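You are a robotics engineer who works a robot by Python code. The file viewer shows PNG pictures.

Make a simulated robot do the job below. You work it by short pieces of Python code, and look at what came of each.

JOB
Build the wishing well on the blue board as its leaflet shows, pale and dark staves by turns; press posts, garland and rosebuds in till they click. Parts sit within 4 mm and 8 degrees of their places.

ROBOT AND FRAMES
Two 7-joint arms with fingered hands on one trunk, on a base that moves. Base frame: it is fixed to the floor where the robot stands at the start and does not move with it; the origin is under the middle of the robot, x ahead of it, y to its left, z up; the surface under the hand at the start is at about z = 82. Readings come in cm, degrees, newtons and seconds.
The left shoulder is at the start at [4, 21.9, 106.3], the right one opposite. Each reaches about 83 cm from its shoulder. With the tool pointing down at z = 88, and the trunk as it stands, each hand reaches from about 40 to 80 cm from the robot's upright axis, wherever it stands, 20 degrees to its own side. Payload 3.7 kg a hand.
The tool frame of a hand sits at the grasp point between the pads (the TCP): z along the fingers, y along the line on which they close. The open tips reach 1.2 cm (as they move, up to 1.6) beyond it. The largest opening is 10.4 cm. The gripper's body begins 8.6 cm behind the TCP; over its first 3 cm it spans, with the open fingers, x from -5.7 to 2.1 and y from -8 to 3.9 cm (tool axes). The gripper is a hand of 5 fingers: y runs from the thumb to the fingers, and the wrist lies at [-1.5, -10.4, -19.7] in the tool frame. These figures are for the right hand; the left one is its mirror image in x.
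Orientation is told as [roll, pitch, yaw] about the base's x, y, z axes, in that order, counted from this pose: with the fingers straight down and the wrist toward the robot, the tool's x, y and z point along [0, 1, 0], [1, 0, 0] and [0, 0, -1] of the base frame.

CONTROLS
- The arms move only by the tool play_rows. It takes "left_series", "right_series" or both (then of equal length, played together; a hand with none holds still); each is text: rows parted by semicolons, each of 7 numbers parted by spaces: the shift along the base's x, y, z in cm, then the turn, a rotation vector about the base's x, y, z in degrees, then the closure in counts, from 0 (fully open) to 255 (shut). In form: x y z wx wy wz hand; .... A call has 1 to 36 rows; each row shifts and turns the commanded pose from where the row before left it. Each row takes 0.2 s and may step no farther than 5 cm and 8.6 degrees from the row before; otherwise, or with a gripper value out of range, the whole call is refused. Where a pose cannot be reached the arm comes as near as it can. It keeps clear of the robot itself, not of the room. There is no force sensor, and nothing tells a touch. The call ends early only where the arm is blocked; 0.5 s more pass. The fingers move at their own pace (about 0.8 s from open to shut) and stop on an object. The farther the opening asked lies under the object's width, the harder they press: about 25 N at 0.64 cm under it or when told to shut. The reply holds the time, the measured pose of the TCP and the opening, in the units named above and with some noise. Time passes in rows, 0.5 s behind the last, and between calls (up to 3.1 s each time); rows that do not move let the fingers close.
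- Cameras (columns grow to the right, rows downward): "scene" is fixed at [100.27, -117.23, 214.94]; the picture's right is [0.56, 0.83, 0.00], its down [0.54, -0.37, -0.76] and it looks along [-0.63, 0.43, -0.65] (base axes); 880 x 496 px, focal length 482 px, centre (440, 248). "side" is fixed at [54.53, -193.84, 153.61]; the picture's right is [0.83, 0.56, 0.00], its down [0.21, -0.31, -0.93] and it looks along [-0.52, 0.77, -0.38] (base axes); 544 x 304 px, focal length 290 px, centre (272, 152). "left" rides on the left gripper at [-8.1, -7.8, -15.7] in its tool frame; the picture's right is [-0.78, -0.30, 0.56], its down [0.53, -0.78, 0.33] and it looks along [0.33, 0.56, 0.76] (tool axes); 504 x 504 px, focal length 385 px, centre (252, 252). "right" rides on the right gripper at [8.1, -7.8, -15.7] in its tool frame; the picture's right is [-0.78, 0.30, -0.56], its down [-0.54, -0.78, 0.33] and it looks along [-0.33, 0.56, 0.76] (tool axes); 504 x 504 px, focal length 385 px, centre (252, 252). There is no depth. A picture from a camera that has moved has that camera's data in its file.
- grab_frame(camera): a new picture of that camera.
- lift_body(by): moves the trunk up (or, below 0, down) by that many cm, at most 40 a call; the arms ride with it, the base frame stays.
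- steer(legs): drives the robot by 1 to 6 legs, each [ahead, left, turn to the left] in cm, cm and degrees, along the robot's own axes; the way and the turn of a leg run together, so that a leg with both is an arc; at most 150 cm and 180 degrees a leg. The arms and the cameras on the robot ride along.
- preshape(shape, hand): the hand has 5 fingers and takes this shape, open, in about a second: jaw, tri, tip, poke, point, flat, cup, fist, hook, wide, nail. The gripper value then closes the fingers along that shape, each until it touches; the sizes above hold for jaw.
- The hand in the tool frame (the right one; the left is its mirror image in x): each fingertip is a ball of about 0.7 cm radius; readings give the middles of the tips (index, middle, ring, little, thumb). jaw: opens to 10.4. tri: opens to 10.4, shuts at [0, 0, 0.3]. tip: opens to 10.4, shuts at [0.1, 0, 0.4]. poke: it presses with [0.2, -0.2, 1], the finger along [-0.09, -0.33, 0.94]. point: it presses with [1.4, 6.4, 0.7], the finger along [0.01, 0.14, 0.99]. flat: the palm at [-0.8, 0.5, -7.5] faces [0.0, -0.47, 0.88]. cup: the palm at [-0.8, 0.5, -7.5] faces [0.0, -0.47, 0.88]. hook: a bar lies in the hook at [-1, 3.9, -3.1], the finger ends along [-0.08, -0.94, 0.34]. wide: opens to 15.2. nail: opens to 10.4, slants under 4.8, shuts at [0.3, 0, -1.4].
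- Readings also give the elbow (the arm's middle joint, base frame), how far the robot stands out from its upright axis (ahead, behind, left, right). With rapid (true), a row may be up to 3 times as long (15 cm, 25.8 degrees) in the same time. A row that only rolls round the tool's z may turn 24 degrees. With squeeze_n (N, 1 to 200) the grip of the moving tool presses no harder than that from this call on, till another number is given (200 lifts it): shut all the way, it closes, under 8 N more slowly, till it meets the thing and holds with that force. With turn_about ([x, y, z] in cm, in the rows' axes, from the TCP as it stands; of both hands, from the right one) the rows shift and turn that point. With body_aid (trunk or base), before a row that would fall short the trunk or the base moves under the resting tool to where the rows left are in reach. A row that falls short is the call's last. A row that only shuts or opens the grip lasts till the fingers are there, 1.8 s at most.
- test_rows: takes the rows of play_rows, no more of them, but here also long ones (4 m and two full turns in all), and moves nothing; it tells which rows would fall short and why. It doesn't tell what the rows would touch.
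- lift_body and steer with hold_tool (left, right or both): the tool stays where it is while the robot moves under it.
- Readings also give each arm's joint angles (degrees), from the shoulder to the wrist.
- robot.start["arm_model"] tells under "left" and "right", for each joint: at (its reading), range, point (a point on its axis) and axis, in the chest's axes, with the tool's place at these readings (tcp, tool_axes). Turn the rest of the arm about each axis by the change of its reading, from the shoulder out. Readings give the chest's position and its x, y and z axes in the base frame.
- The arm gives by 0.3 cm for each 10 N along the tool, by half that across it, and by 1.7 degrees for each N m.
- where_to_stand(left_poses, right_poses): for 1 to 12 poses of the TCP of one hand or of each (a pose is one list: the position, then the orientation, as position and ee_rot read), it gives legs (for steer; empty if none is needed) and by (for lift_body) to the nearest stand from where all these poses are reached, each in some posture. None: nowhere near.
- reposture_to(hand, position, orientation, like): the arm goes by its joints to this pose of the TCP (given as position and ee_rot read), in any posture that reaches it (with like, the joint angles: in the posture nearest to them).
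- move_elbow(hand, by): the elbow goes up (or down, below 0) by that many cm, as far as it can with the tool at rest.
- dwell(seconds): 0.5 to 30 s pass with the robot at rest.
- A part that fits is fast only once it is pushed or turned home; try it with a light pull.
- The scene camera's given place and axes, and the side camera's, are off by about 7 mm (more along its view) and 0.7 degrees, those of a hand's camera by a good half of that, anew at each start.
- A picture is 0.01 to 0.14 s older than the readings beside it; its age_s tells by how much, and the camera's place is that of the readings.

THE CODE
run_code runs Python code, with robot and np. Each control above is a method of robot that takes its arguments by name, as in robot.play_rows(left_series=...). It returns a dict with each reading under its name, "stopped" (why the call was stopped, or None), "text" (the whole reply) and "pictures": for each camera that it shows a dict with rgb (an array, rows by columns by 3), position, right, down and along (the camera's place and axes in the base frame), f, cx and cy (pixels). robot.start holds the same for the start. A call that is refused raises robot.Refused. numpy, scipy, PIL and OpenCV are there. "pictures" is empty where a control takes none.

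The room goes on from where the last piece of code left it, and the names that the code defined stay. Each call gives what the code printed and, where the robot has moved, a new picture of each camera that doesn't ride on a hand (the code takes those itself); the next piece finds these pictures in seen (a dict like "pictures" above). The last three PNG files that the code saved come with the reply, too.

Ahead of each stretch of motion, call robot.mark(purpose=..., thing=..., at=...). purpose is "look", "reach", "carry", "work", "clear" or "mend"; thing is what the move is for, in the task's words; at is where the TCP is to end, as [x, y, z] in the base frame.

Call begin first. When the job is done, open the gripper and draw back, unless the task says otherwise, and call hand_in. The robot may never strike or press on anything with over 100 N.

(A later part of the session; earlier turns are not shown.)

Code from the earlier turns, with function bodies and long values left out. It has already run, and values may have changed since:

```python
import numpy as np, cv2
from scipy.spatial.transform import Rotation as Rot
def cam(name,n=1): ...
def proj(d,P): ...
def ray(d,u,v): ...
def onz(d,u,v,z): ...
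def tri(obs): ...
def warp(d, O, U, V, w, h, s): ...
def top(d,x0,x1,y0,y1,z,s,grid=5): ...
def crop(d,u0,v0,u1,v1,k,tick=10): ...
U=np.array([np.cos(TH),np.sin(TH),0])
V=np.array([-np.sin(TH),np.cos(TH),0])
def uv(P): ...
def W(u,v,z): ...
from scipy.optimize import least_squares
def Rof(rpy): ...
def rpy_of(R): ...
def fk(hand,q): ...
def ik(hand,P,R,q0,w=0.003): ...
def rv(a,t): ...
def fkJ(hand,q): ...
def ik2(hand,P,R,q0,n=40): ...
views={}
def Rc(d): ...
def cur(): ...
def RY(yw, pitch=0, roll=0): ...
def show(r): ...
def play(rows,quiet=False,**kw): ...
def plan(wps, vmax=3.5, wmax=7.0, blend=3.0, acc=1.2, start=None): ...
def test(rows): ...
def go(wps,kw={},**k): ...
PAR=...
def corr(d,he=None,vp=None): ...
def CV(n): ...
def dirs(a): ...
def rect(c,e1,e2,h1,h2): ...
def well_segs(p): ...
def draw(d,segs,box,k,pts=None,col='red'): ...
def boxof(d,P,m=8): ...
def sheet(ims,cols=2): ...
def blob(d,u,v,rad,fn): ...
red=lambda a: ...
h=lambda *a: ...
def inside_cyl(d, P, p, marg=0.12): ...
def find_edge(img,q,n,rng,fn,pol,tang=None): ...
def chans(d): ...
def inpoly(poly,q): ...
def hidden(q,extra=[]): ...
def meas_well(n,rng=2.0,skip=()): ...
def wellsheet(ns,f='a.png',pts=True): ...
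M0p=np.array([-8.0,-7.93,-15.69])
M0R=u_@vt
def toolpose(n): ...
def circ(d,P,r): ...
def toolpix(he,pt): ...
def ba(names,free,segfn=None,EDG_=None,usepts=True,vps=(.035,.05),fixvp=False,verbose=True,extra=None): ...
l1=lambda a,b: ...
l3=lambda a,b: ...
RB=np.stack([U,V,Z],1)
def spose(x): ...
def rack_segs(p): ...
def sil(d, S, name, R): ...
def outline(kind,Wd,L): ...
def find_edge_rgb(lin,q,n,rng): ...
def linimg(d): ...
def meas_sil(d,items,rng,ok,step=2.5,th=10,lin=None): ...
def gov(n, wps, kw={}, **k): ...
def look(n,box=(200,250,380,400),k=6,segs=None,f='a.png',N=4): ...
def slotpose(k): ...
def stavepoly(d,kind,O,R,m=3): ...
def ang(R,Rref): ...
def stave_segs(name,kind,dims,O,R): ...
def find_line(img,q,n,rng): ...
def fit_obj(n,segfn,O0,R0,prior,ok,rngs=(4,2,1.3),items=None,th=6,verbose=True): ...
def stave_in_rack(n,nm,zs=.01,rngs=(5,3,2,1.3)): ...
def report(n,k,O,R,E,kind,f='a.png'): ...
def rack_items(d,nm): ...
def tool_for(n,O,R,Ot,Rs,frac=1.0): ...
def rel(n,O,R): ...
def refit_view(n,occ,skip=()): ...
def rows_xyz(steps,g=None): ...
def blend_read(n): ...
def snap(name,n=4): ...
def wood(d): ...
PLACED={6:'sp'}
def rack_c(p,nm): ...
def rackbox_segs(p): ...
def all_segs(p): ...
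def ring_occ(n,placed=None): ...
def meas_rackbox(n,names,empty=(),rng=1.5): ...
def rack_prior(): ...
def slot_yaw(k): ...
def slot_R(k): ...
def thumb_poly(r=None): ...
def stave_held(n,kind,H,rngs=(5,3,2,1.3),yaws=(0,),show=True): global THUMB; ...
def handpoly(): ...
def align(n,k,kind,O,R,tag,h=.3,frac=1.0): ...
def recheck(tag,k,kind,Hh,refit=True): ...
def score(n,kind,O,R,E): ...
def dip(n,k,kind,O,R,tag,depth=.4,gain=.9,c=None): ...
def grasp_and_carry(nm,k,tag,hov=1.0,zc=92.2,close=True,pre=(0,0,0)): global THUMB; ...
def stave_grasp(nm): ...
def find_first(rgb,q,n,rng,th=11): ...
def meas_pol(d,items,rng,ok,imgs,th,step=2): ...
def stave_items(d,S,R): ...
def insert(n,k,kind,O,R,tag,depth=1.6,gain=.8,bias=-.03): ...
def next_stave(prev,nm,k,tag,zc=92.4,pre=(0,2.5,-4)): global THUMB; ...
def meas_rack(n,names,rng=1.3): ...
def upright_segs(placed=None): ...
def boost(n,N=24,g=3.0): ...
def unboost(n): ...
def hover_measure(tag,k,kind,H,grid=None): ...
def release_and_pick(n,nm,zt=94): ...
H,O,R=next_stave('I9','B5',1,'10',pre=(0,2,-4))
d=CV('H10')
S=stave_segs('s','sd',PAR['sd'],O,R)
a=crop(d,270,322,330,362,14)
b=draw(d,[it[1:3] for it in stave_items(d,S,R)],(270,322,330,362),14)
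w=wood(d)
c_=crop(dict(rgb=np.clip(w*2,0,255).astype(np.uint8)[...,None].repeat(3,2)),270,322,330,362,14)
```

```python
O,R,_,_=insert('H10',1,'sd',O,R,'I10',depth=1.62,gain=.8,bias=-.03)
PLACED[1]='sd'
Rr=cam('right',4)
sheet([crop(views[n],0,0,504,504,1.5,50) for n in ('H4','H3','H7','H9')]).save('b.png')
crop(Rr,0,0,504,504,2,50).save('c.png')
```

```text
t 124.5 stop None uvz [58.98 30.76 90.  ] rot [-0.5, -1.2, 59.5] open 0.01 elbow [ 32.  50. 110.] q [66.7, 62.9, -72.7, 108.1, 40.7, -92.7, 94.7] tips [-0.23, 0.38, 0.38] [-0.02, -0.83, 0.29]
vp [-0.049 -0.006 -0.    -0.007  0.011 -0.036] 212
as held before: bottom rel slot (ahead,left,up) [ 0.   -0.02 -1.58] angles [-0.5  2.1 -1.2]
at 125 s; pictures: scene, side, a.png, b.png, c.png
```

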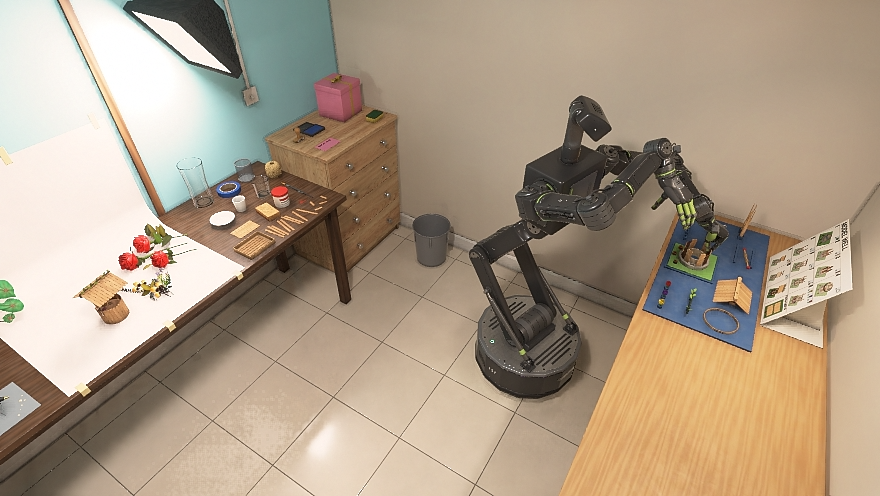

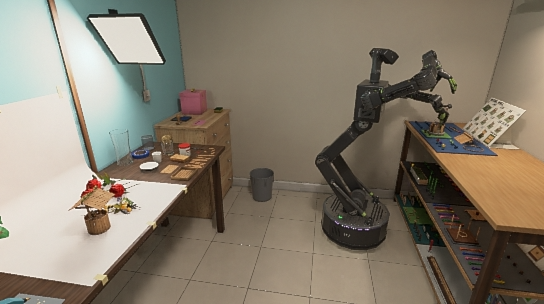

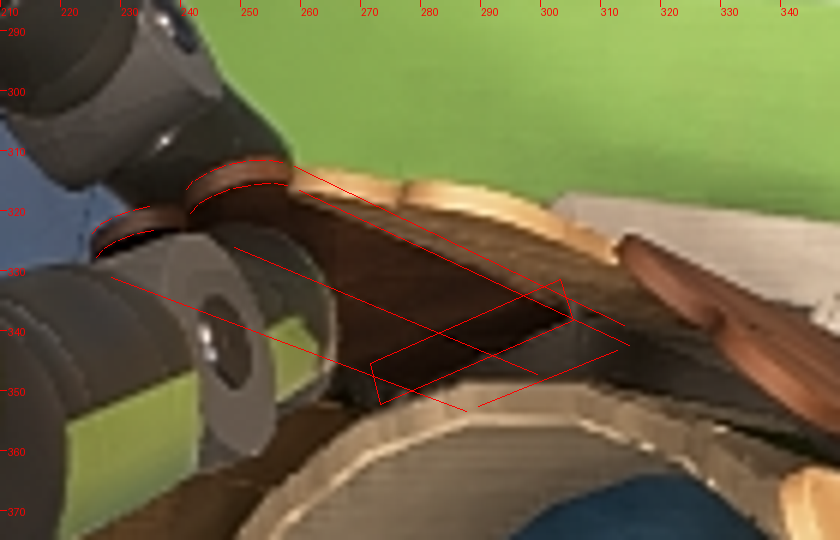

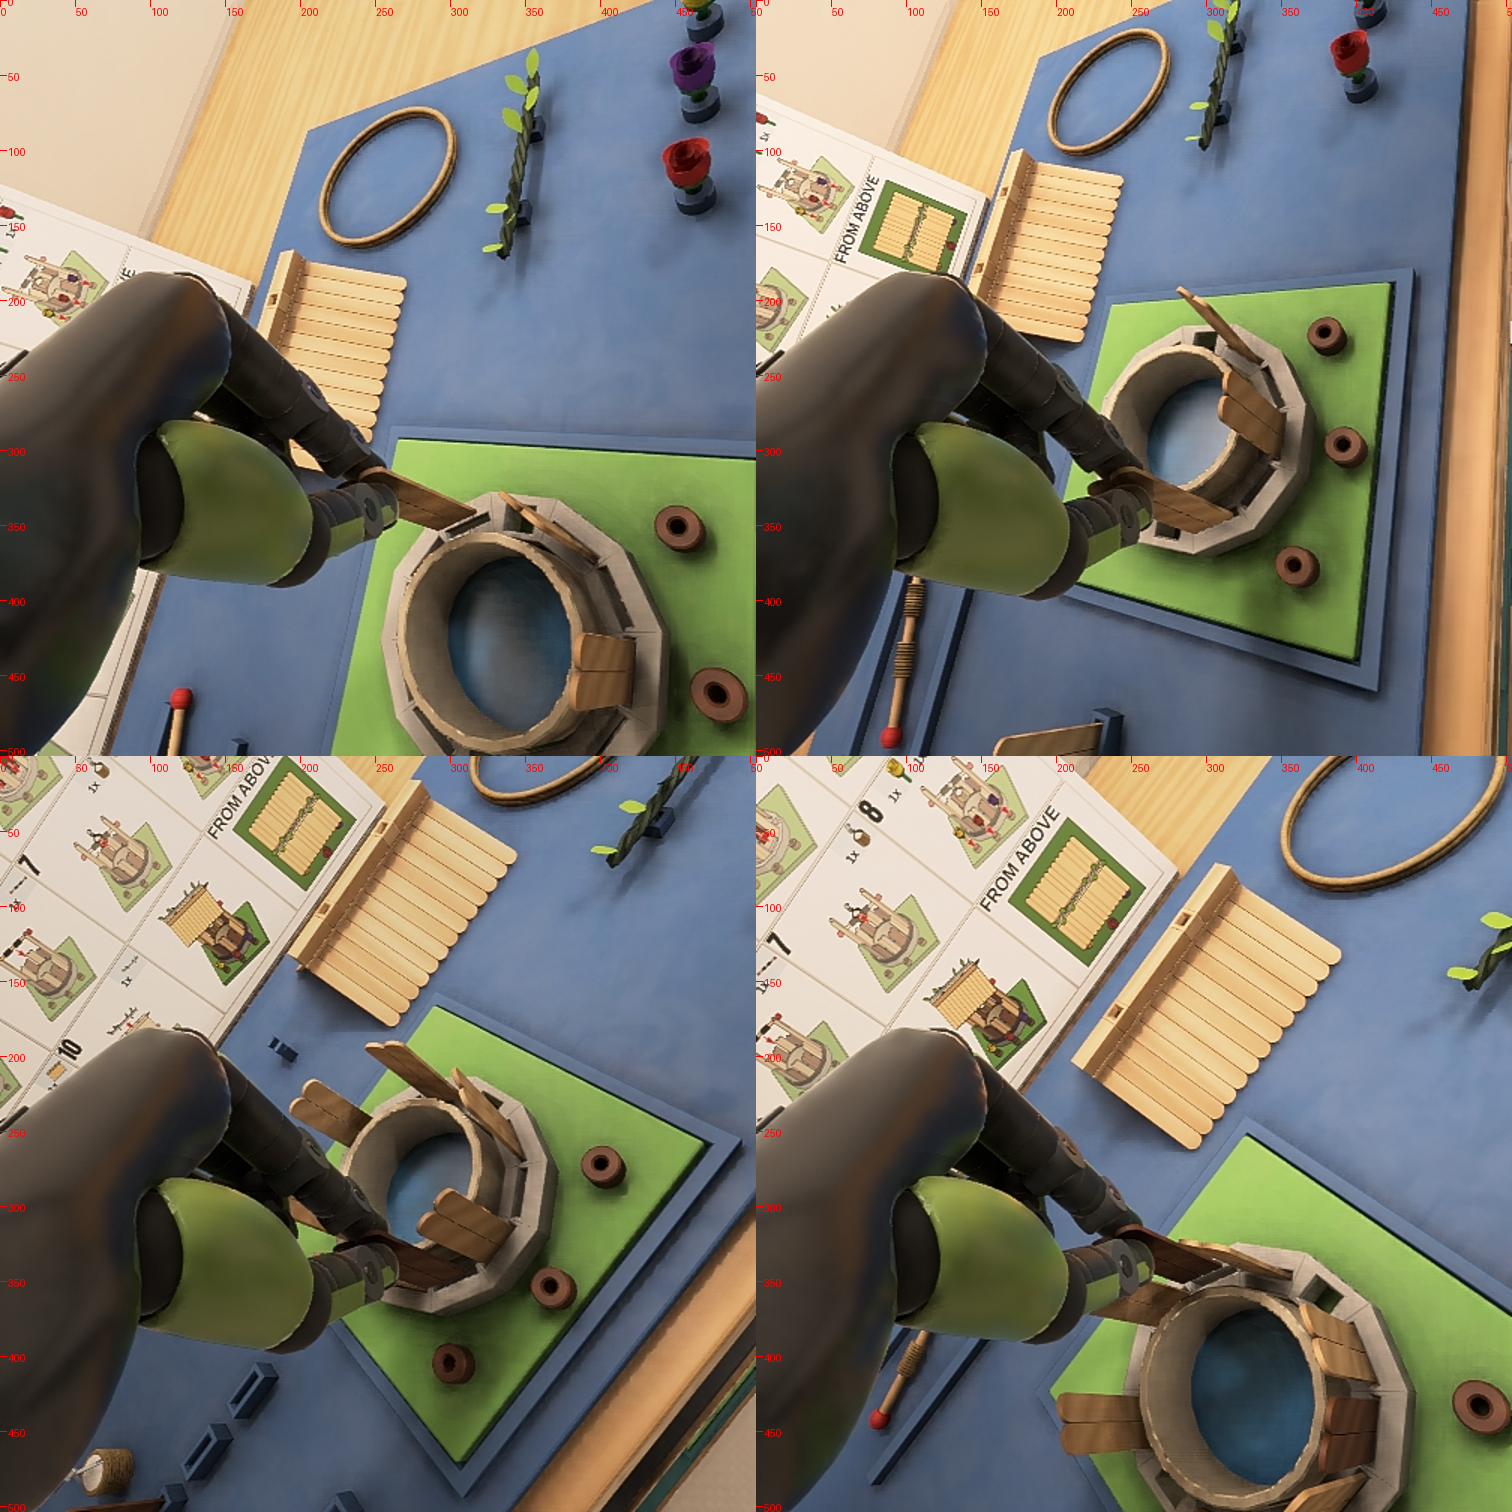

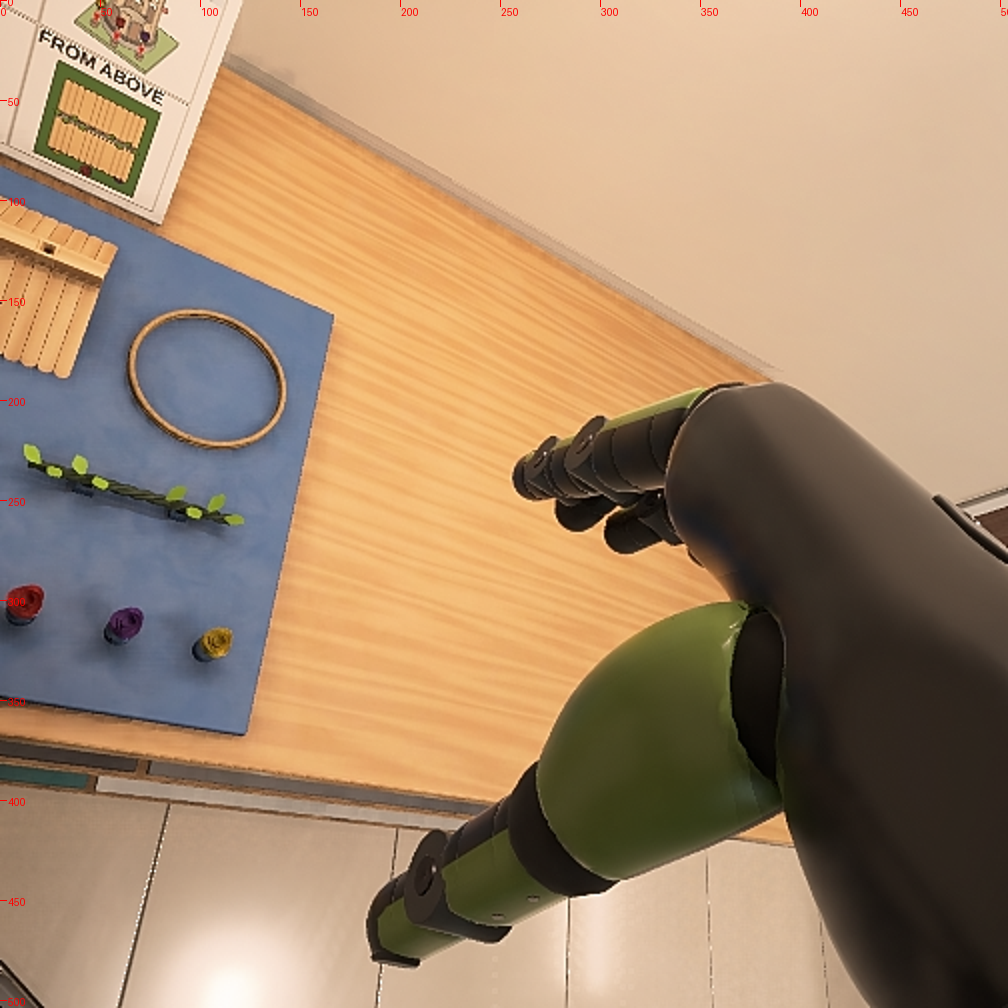

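```python
ims=[]
for n in ('L0','H4','H9','H3'):
    d=CV(n);b=boxof(d,[W(70.3+a,.8+b_,83.2) for a,b_ in ((6.2,0),(-6.2,0),(0,6.2),(0,-6.2),(4.5,4.5),(-4.5,4.5),(4.5,-4.5),(-4.5,-4.5))],6);ims.append(crop(d,*b,800/max(b[2]-b[0],b[3]-b[1])))
sheet(ims).save('a.png')
top(CV('L0'),55,73,20,38,83.4,55,1).save('b.png')
```

```text
at 125 s; pictures: a.png, b.png
```

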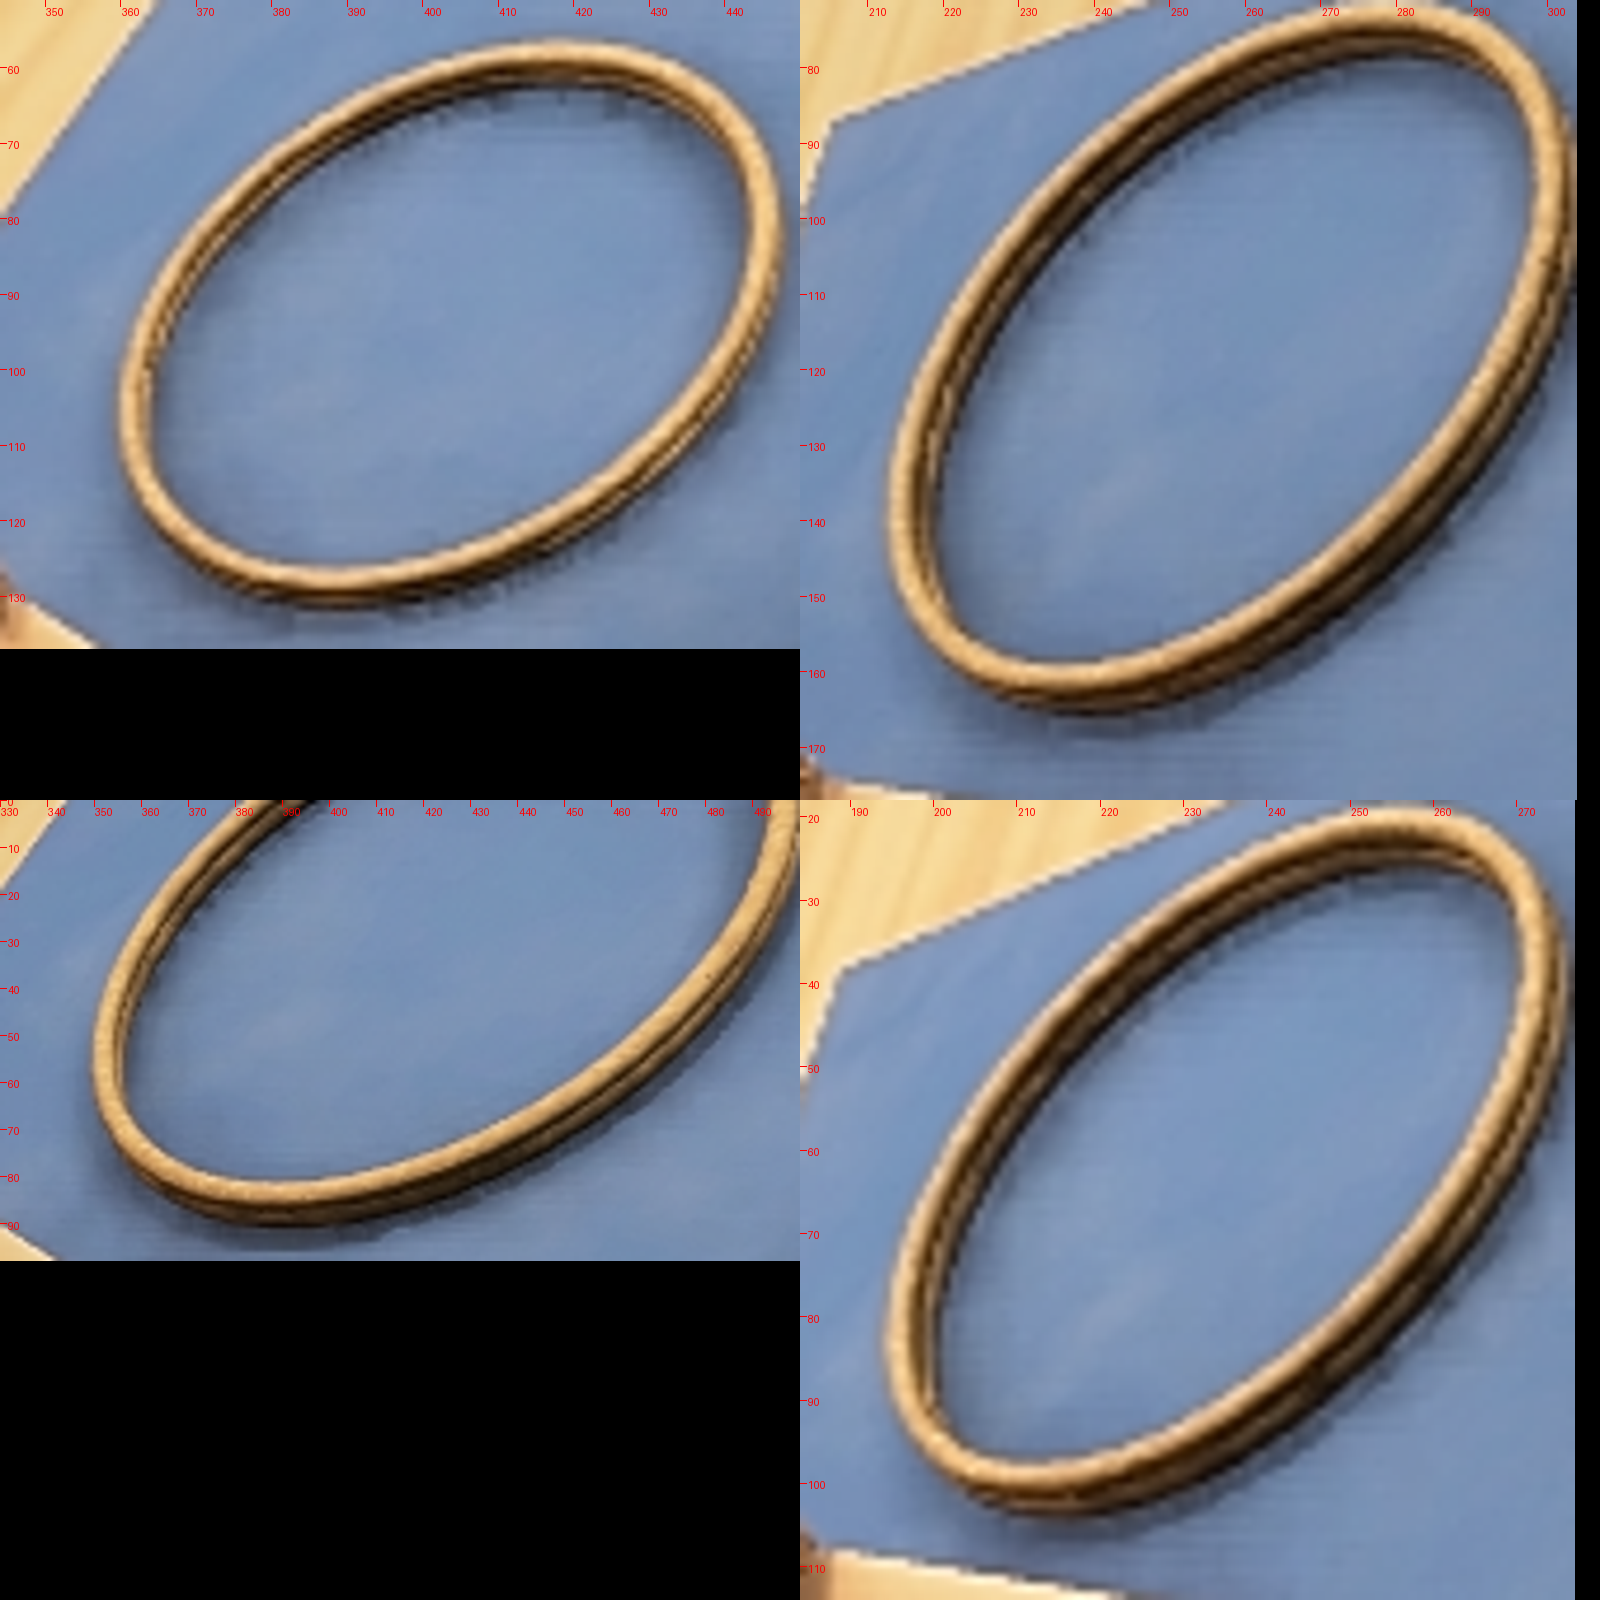

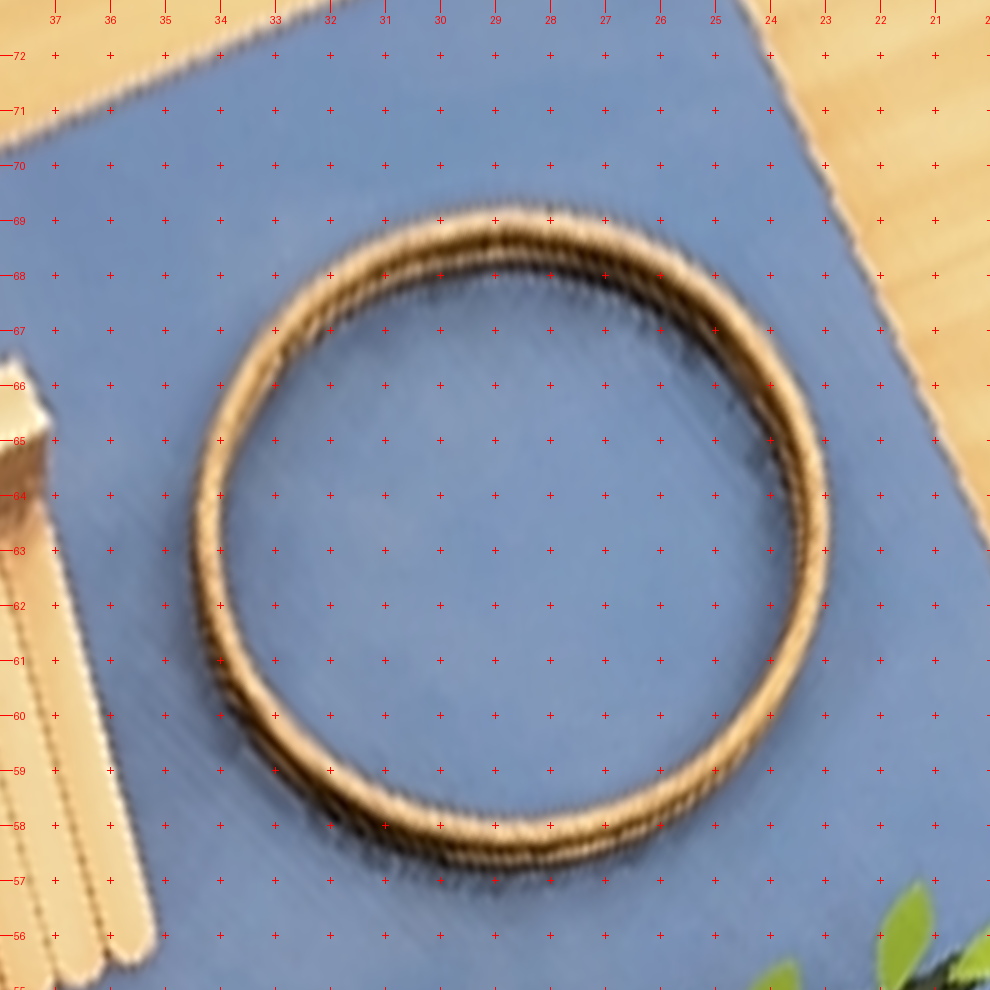

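```python
def hoop_pts(d,C,R,rad,r,h,N=90):
    # outer and inner outline of two stacked rope rings; C is the middle of the hoop
    out=[]
    for a in np.arange(N)*2*np.pi/N:
        e=R@[np.cos(a),np.sin(a),0];t=R@[-np.sin(a),np.cos(a),0];P=C+rad*e;w=P-d['position'];n=np.cross(t,w);n/=np.linalg.norm(n)
        for s in (-1,1): out.append((P+s*n*r+R[:,2]*h*np.sign(s*n@R[:,2]),s*n,t))
    return out
def fit_hoop(ns,x0,free,sig,ok=lambda n,P,q:True,rngs=(3,1.5),chan='rb',th=12):
    # x: u,v,z,tilt u,tilt v,radius,rope radius,half gap
    x=np.array(x0,float);ds={n:CV(n) for n in ns};im={n:chans(ds[n])[chan] if isinstance(chan,str) else chan(ds[n]) for n in ns}
    def model(x,n): return hoop_pts(ds[n],W(*x[:3]),Rot.from_rotvec(np.radians(x[3]*U+x[4]*V)).as_matrix()@RB,*x[5:])
    for rng in rngs:
        E=[]
        for n in ns:
            for i,(P,nr,t) in enumerate(model(x,n)):
                q=proj(ds[n],P)
                if q.min()<4 or q.max()>500 or not ok(n,P,q): continue
                tt=proj(ds[n],P+.1*t)-q;tt/=np.linalg.norm(tt);nn=np.array([-tt[1],tt[0]]);nn*=np.sign((proj(ds[n],P+.1*nr)-q)@nn)
                e=find_edge(im[n],q,nn,rng,None,-1)
                if e and e[1]>th: E.append((n,i,e[0],nn))
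        def res(y,raw=False):
            xx=x.copy();xx[free]=y;M={n:proj(ds[n],np.array([m[0] for m in model(xx,n)])) for n in ns};e=np.array([(q-M[n][i])@nn for n,i,q,nn in E]);sc=max(.5,rng/3)
            return e if raw else np.r_[np.sign(e)*np.sqrt(np.log1p((e/sc)**2))*sc/.6,(y-np.array(x0)[free])/sig]
        jac=lambda y:(lambda f0:np.stack([(res(y+1e-4*e)-f0)/1e-4 for e in np.eye(len(y))],1))(res(y))
        s=least_squares(res,x[free],jac=jac,method='lm',max_nfev=12);x[free]=s.x
    print(x.round(3),len(E),np.median(np.abs(res(x[free],True))).round(2),np.sqrt(np.diag(np.linalg.inv(s.jac.T@s.jac))).round(3))
    return x,E,model
HX,E,model=fit_hoop(['L0','H4','H9','H3','H7'],[69.56,.44,83.25,0,0,5.52,.23,.2],[0,1,2,5,6,7],1.)
ims=[]
for n in ('H6','G5c','G4c','L3','L1','H2b'):
    d=CV(n);b=boxof(d,[W(69.5,v,z) for v in (55,62) for z in (82.5,101)],12);ims.append(crop(d,*b,min(7,750/max(b[2]-b[0],b[3]-b[1]))))
sheet(ims[:4]).save('a.png');sheet(ims[4:]).save('b.png')
```

```text
[69.384  0.587 83.407  0.     0.     5.516  0.221  0.207] 713 0.17 [0.017 0.017 0.018 0.005 0.007 0.011]
at 125 s; pictures: a.png, b.png
```

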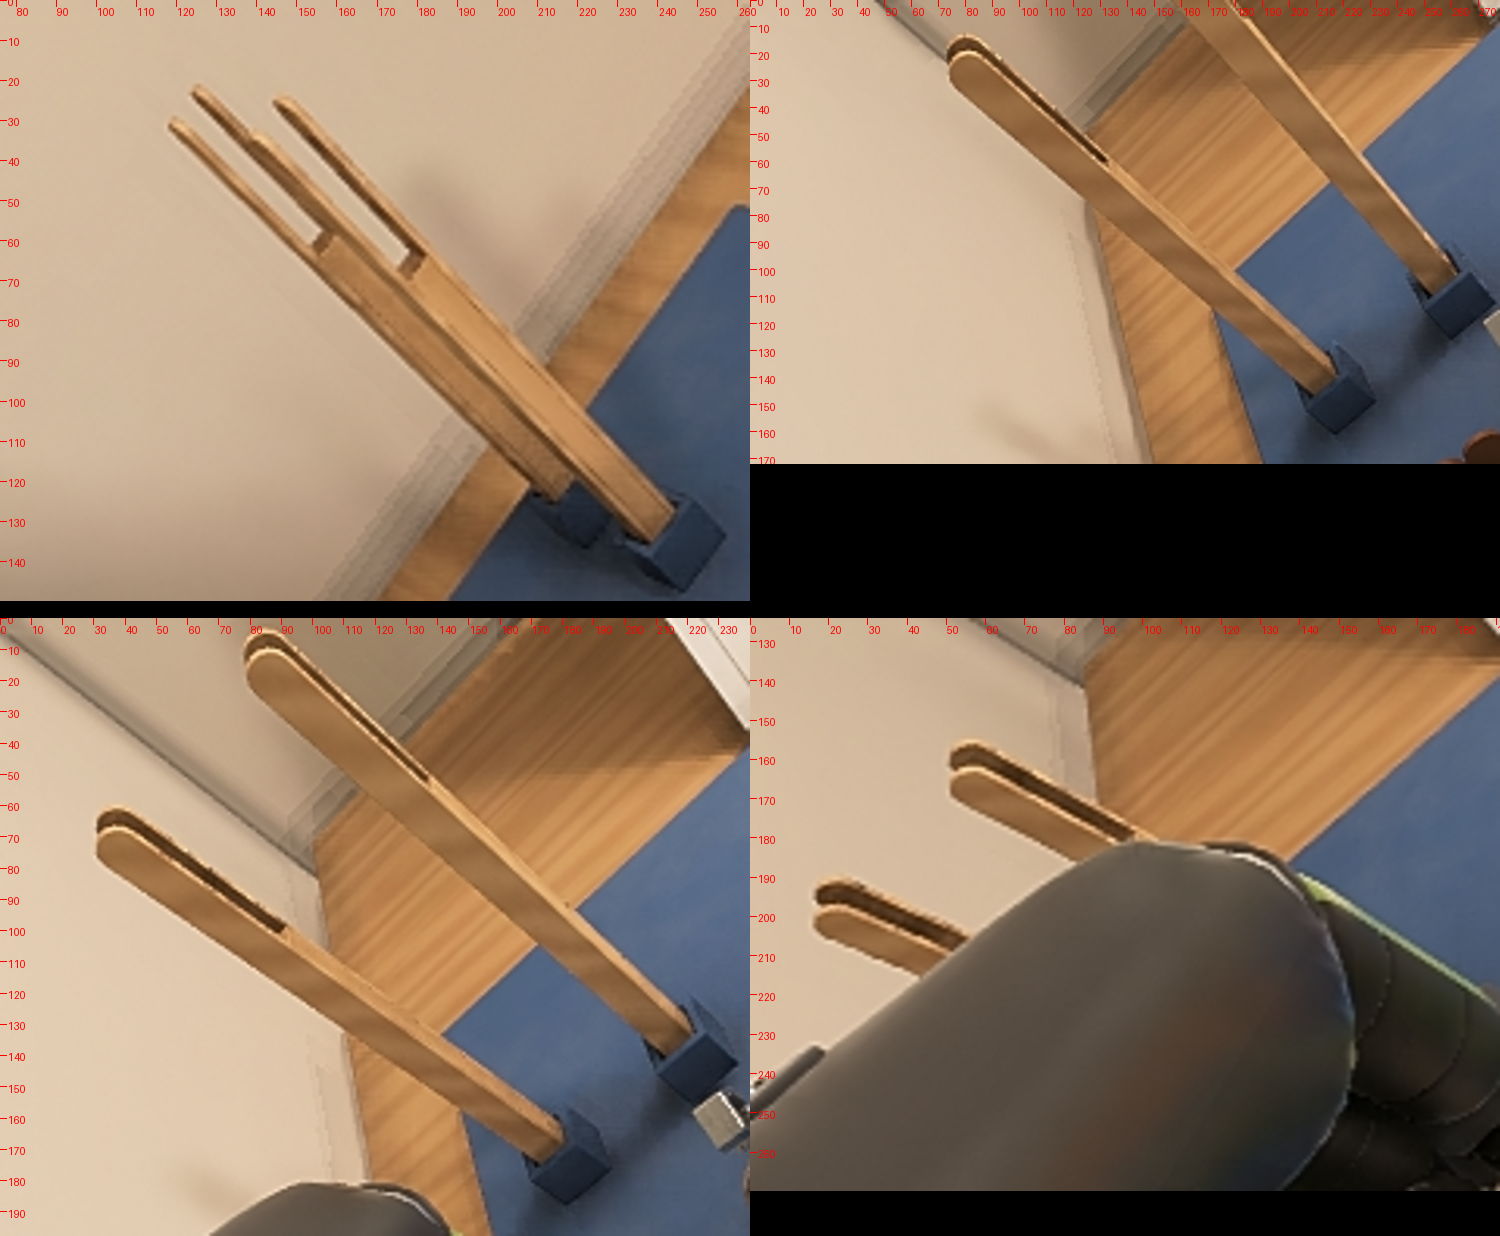

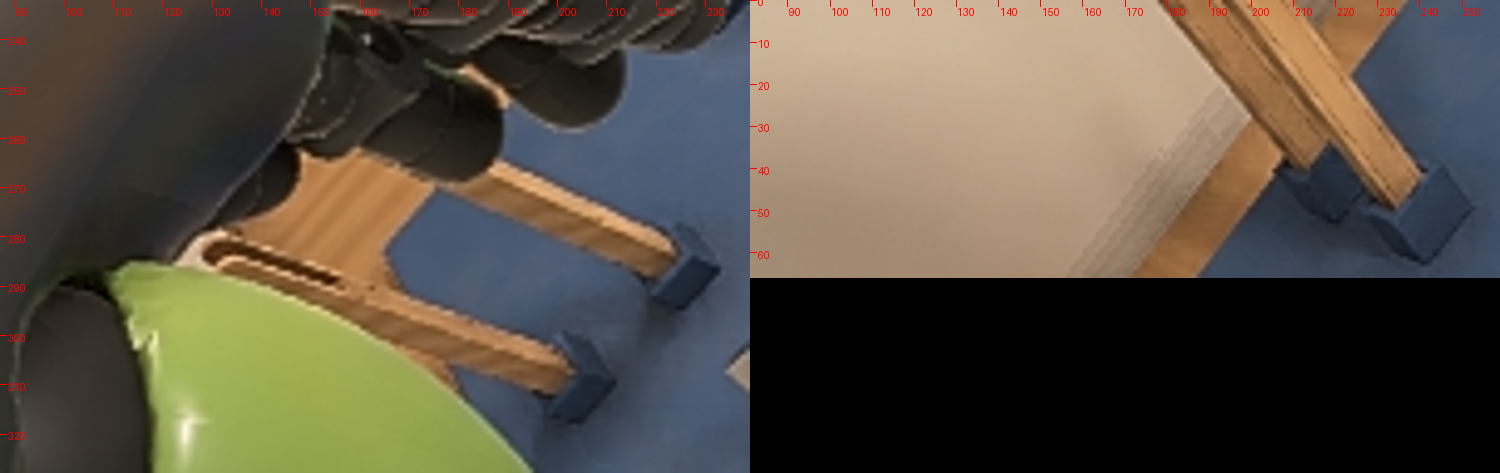

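```python
for px in ((196,305),(207,320),(226,264),(198,230)):
    dR=Rot.from_rotvec(np.radians(PAR['he'][3:])).as_matrix();o=M0p+M0R@PAR['he'][:3];r_=M0R@dR@[(px[0]-252)/385,(px[1]-252)/385,1]
    print(px,[(o+r_*(x-o[0])/r_[0]).round(1).tolist() for x in (-.8,0,.8)])
ims=[]
for n in ('H4','H3','L0','H9'):
    d=CV(n);b=boxof(d,[W(u,v,z) for u in (57,60) for v in (-5,12) for z in (82.8,88)],8);ims.append(crop(d,*b,min(7,750/max(b[2]-b[0],b[3]-b[1]))))
sheet(ims).save('a.png')
ims=[]
for n in ('H4','H1','L0','L1'):
    d=CV(n);b=boxof(d,[W(u,v,z) for u in (64,79) for v in (8,23) for z in (82.8,)]+[W(71.5,v,90) for v in (8,23)],4);ims.append(crop(d,*b,min(7,800/max(b[2]-b[0],b[3]-b[1]))))
sheet(ims).save('b.png')
```

```text
(196, 305) [[-0.8, -0.7, -4.6], [0.0, 0.0, -3.4], [0.8, 0.8, -2.3]]
(207, 320) [[-0.8, -1.3, -4.1], [0.0, -0.6, -2.9], [0.8, 0.1, -1.7]]
(226, 264) [[-0.8, 2.7, -1.1], [0.0, 3.8, 0.4], [0.8, 4.9, 1.9]]
(198, 230) [[-0.8, 4.2, -2.7], [0.0, 5.4, -1.4], [0.8, 6.7, -0.1]]
at 125 s; pictures: a.png, b.png
```

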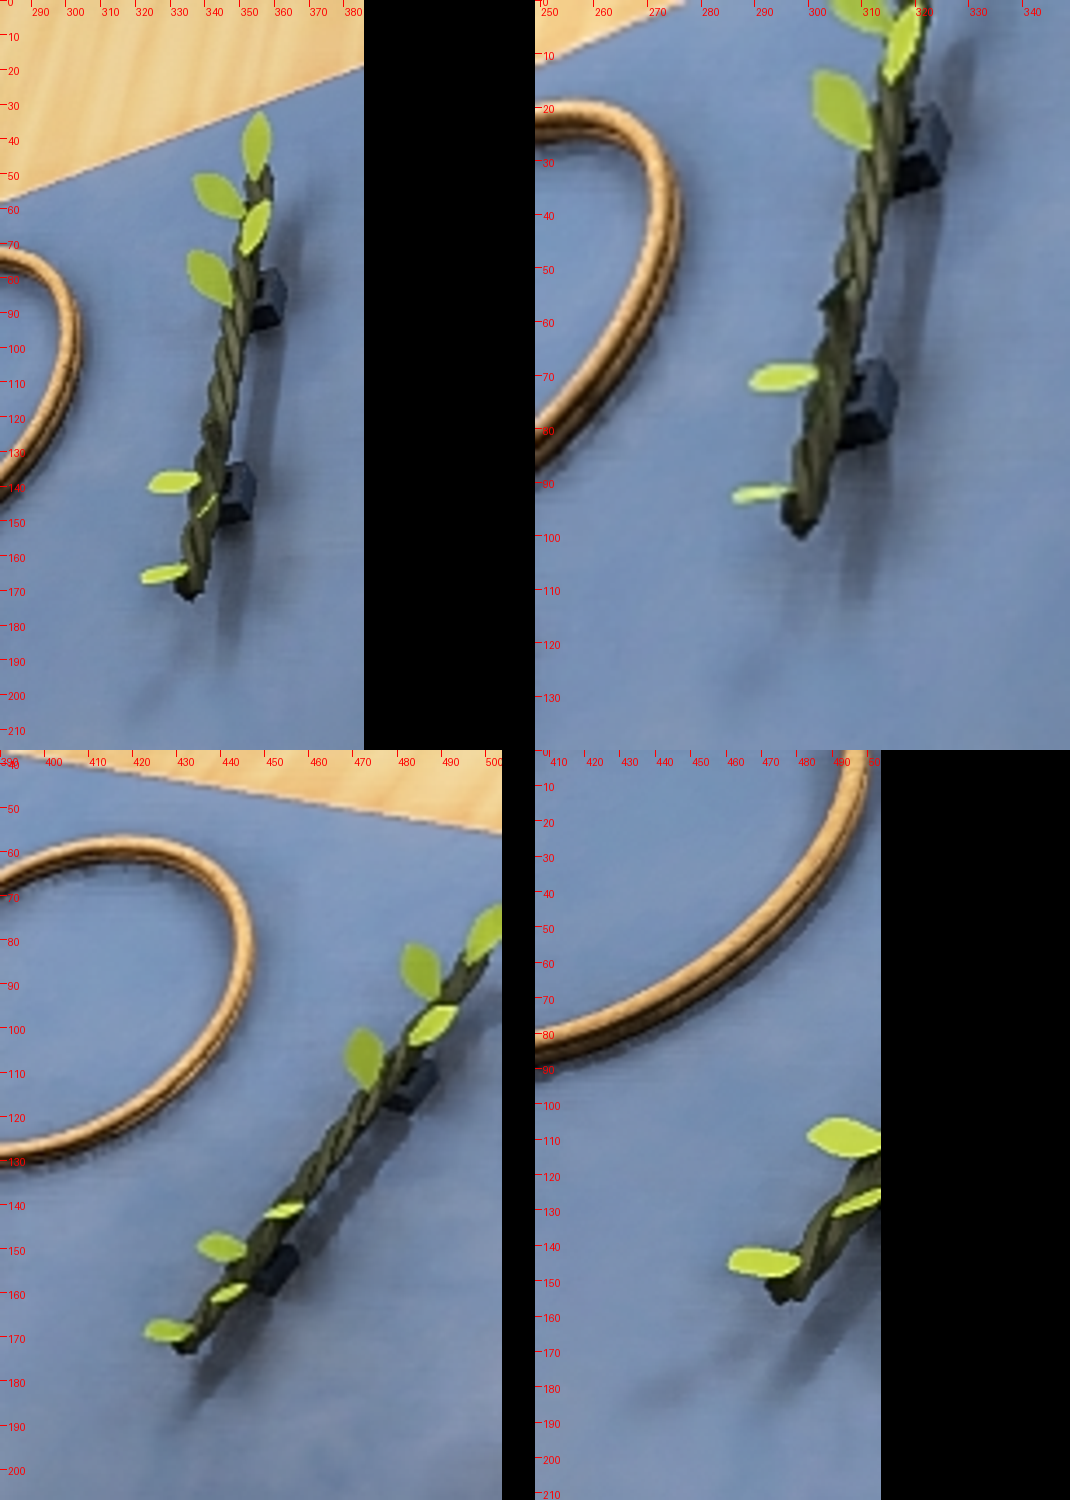

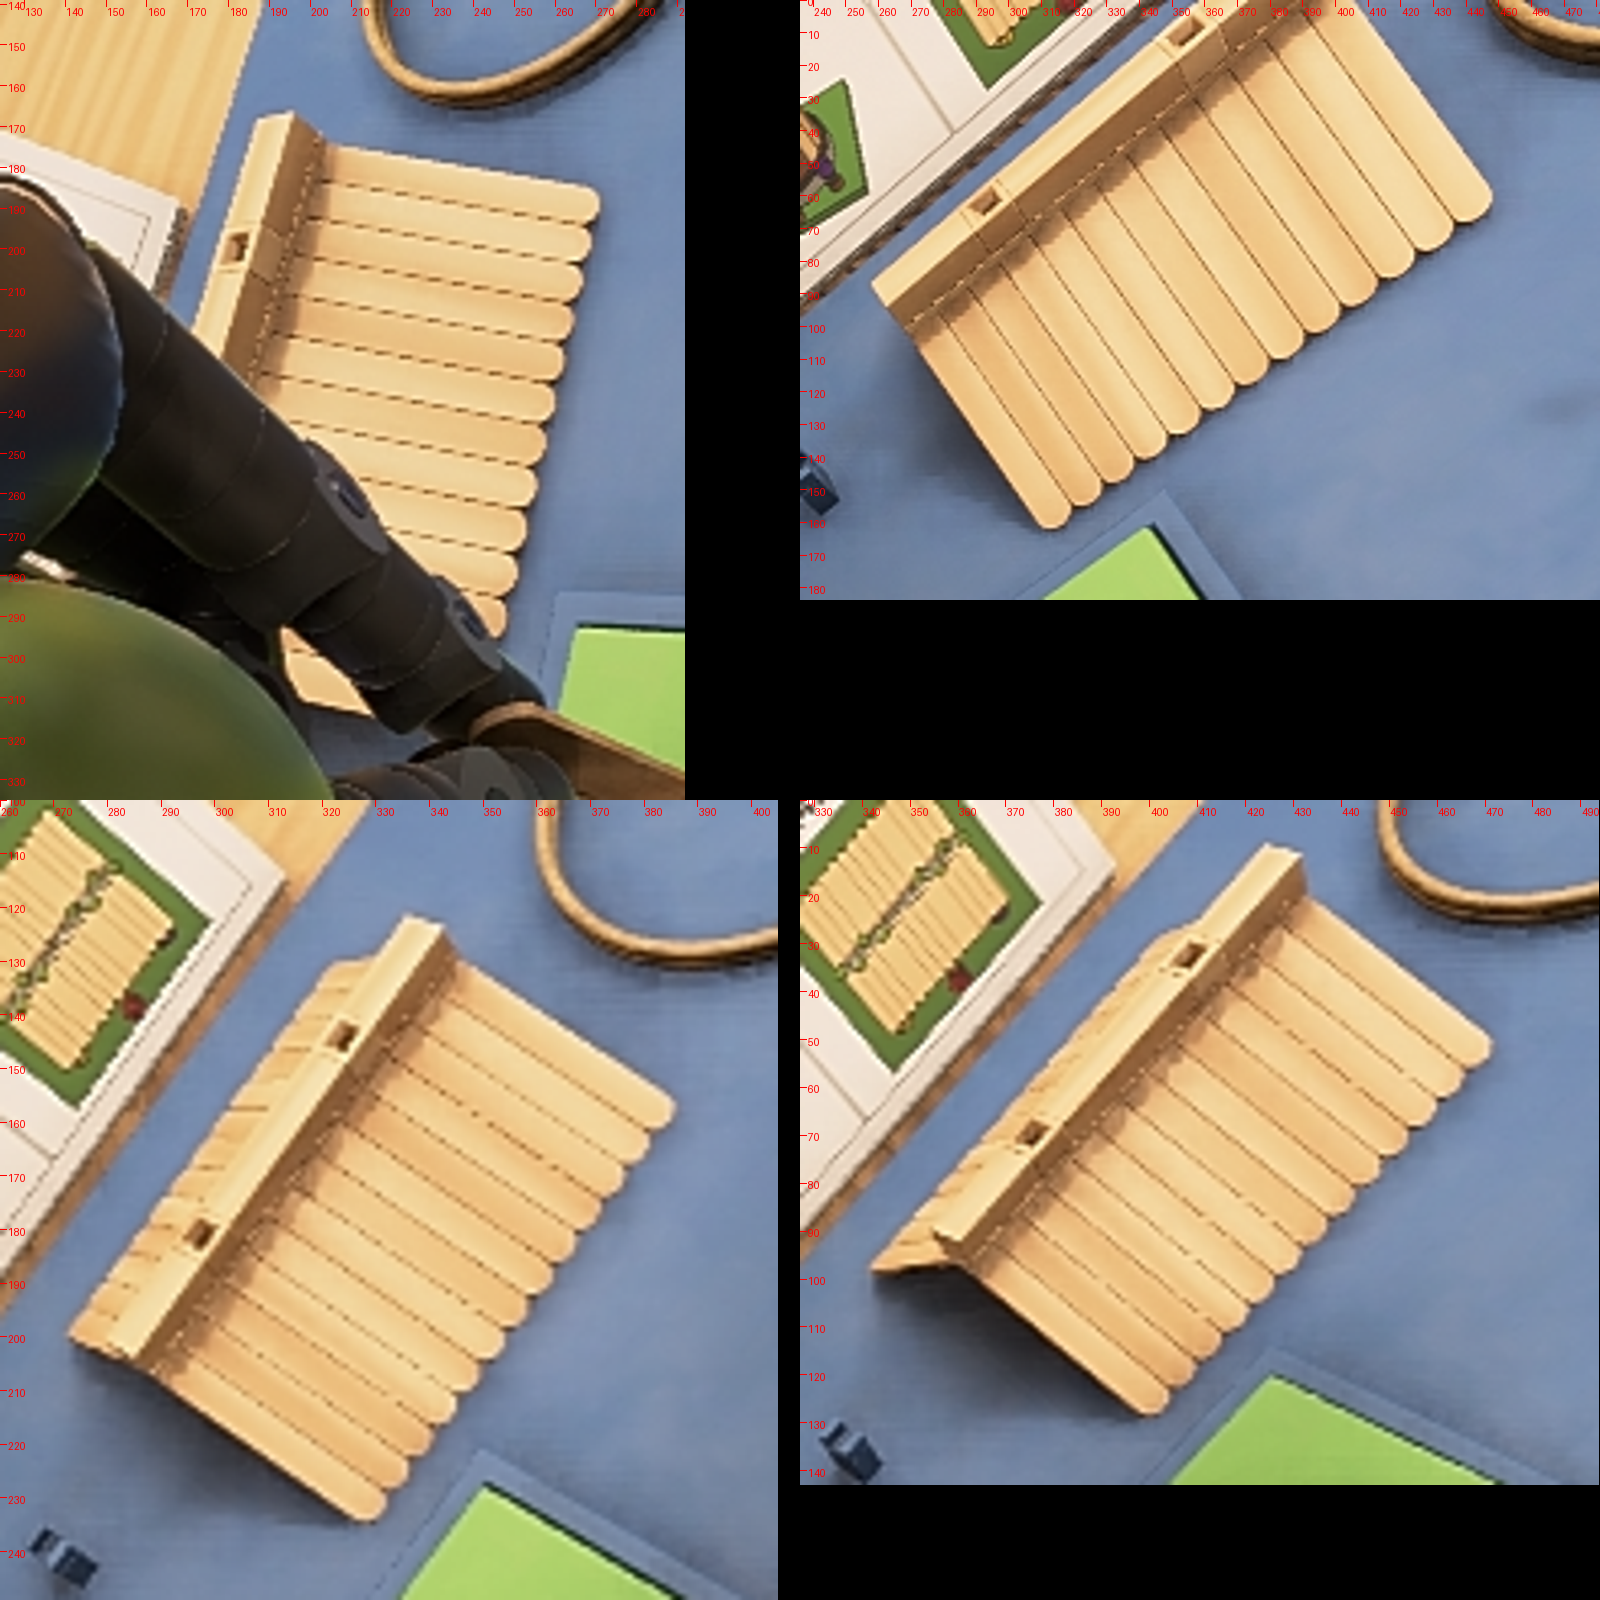

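```python
def T(nm,**o):
    P,e=tri([(CV(n),*q) for n,q in o.items()]);print(nm,uv(P).round(2),[x.tolist() for x in e]);return P
T('garland left end',H4=(335,170),H3=(298.5,97.5),L0=(432,172),H9=(476,153))
T('leaf tip',H4=(321.5,166.3),H3=(286,92.5),L0=(423,168.5),H9=(460.7,144.8))
T('leaf2 tip',H4=(323.5,139.5),H3=(289,70.6),L0=(434.5,149.3),H9=(483,109.3))
T('ridge hole R',H4=(181.8,199.8),H1=(353.3,10),L0=(324.2,144),L1=(408.3,32.2))
T('ridge hole L',H1=(293.6,62),L0=(297.5,181),L1=(375.3,69.6))
T('eave FR',H4=(270,189),H1=(446,62),L0=(385,158),L1=(471.3,52.5))
T('eave FL',H1=(314,161),L0=(329.5,234),L1=(401.5,127.7))
T('ridge top FR',H4=(195.5,166.5),L0=(342,123),L1=(431.5,11.5))
T('ridge top FL',H1=(262.5,94.5),L0=(285,204),L1=(360.8,92.5))
T('eave BL',L0=(272.8,199.8),L1=(342,98.3),L2=(362.5,135))
```

```text
garland left end [58.42  9.33 84.14] [[0.2, 0.1], [0.2, 0.0], [-0.5, 0.2], [0.6, -0.7]]
leaf tip [58.78  9.95 85.74] [[-0.0, 0.4], [0.0, -0.1], [-0.2, 0.2], [0.5, -0.7]]
leaf2 tip [59.11  7.32 85.68] [[-0.0, 0.5], [-0.2, 0.0], [-0.0, 0.3], [0.8, -1.1]]
ridge hole R [71.28 12.84 88.12] [[-0.4, -0.2], [0.7, -0.3], [-0.4, 0.3], [0.2, 0.2]]
ridge hole L [71.46 18.74 87.9 ] [[-0.2, 0.3], [-0.2, -0.3], [0.2, 0.1]]
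eave FR [65.45  9.55 83.13] [[0.1, -0.9], [0.3, 1.3], [-0.1, 0.1], [-0.7, -0.2]]
eave FL [65.3  21.95 83.16] [[-0.2, 0.4], [0.0, -0.3], [-0.0, 0.0]]
ridge top FR [71.1   9.17 87.81] [[0.2, 0.1], [0.3, 0.2], [-0.4, -0.4]]
ridge top FL [70.61 22.28 88.05] [[-0.0, -0.0], [0.3, 0.1], [-0.2, -0.1]]
eave BL [77.29 22.24 83.09] [[0.0, -0.1], [-0.3, 0.0], [0.3, 0.1]]
at 125 s; pictures: none, as the robot has not moved
```

```python
HC=W(*HX[:3]);e,t=dirs(-30);g=HC-5.516*e+.1*e;g[2]=85.6
P,R=toolpose('I10')
robot.mark(purpose='clear',thing='dark stave',at=[P[0],P[1],94.5])
play([[0,0,0,0,0,0,205]],quiet=True)
robot.mark(purpose='reach',thing='hoop',at=[g[0],g[1],84.2])
gov('I10',[([P[0],P[1],94.8],None,200),(W(61,12,94.8),RY(-10),200),([g[0],g[1],91],RY(-30),200),(g,None,200)],vmax=3.5,blend=2.2)
look('K1',f=None);d=CV('K1')
hp=lambda d,x:[(P-.1*t,P+.1*t) for P,nr,t in hoop_pts(d,W(*x[:3]),Rot.from_rotvec(np.radians(x[3]*U+x[4]*V)).as_matrix()@RB,*x[5:])]
draw(d,hp(d,HX),(100,100,450,450),3).save('a.png')
```

```text
t 129.4 stop None uvz [64.58  3.23 85.54] rot [0.1, -0.1, -6.1] open 1.99 elbow [ 40.  34. 106.] q [69.3, 30.4, -75.9, 76.7, 50.6, -57.6, 36.7] tips [0.01, 1.78, 0.39] [0.02, -1.9, 0.26]
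K1 tool [64.64  3.24 85.63] [  0.24  -0.23 -30.  ]
at 129 s; pictures: scene, side, a.png
```

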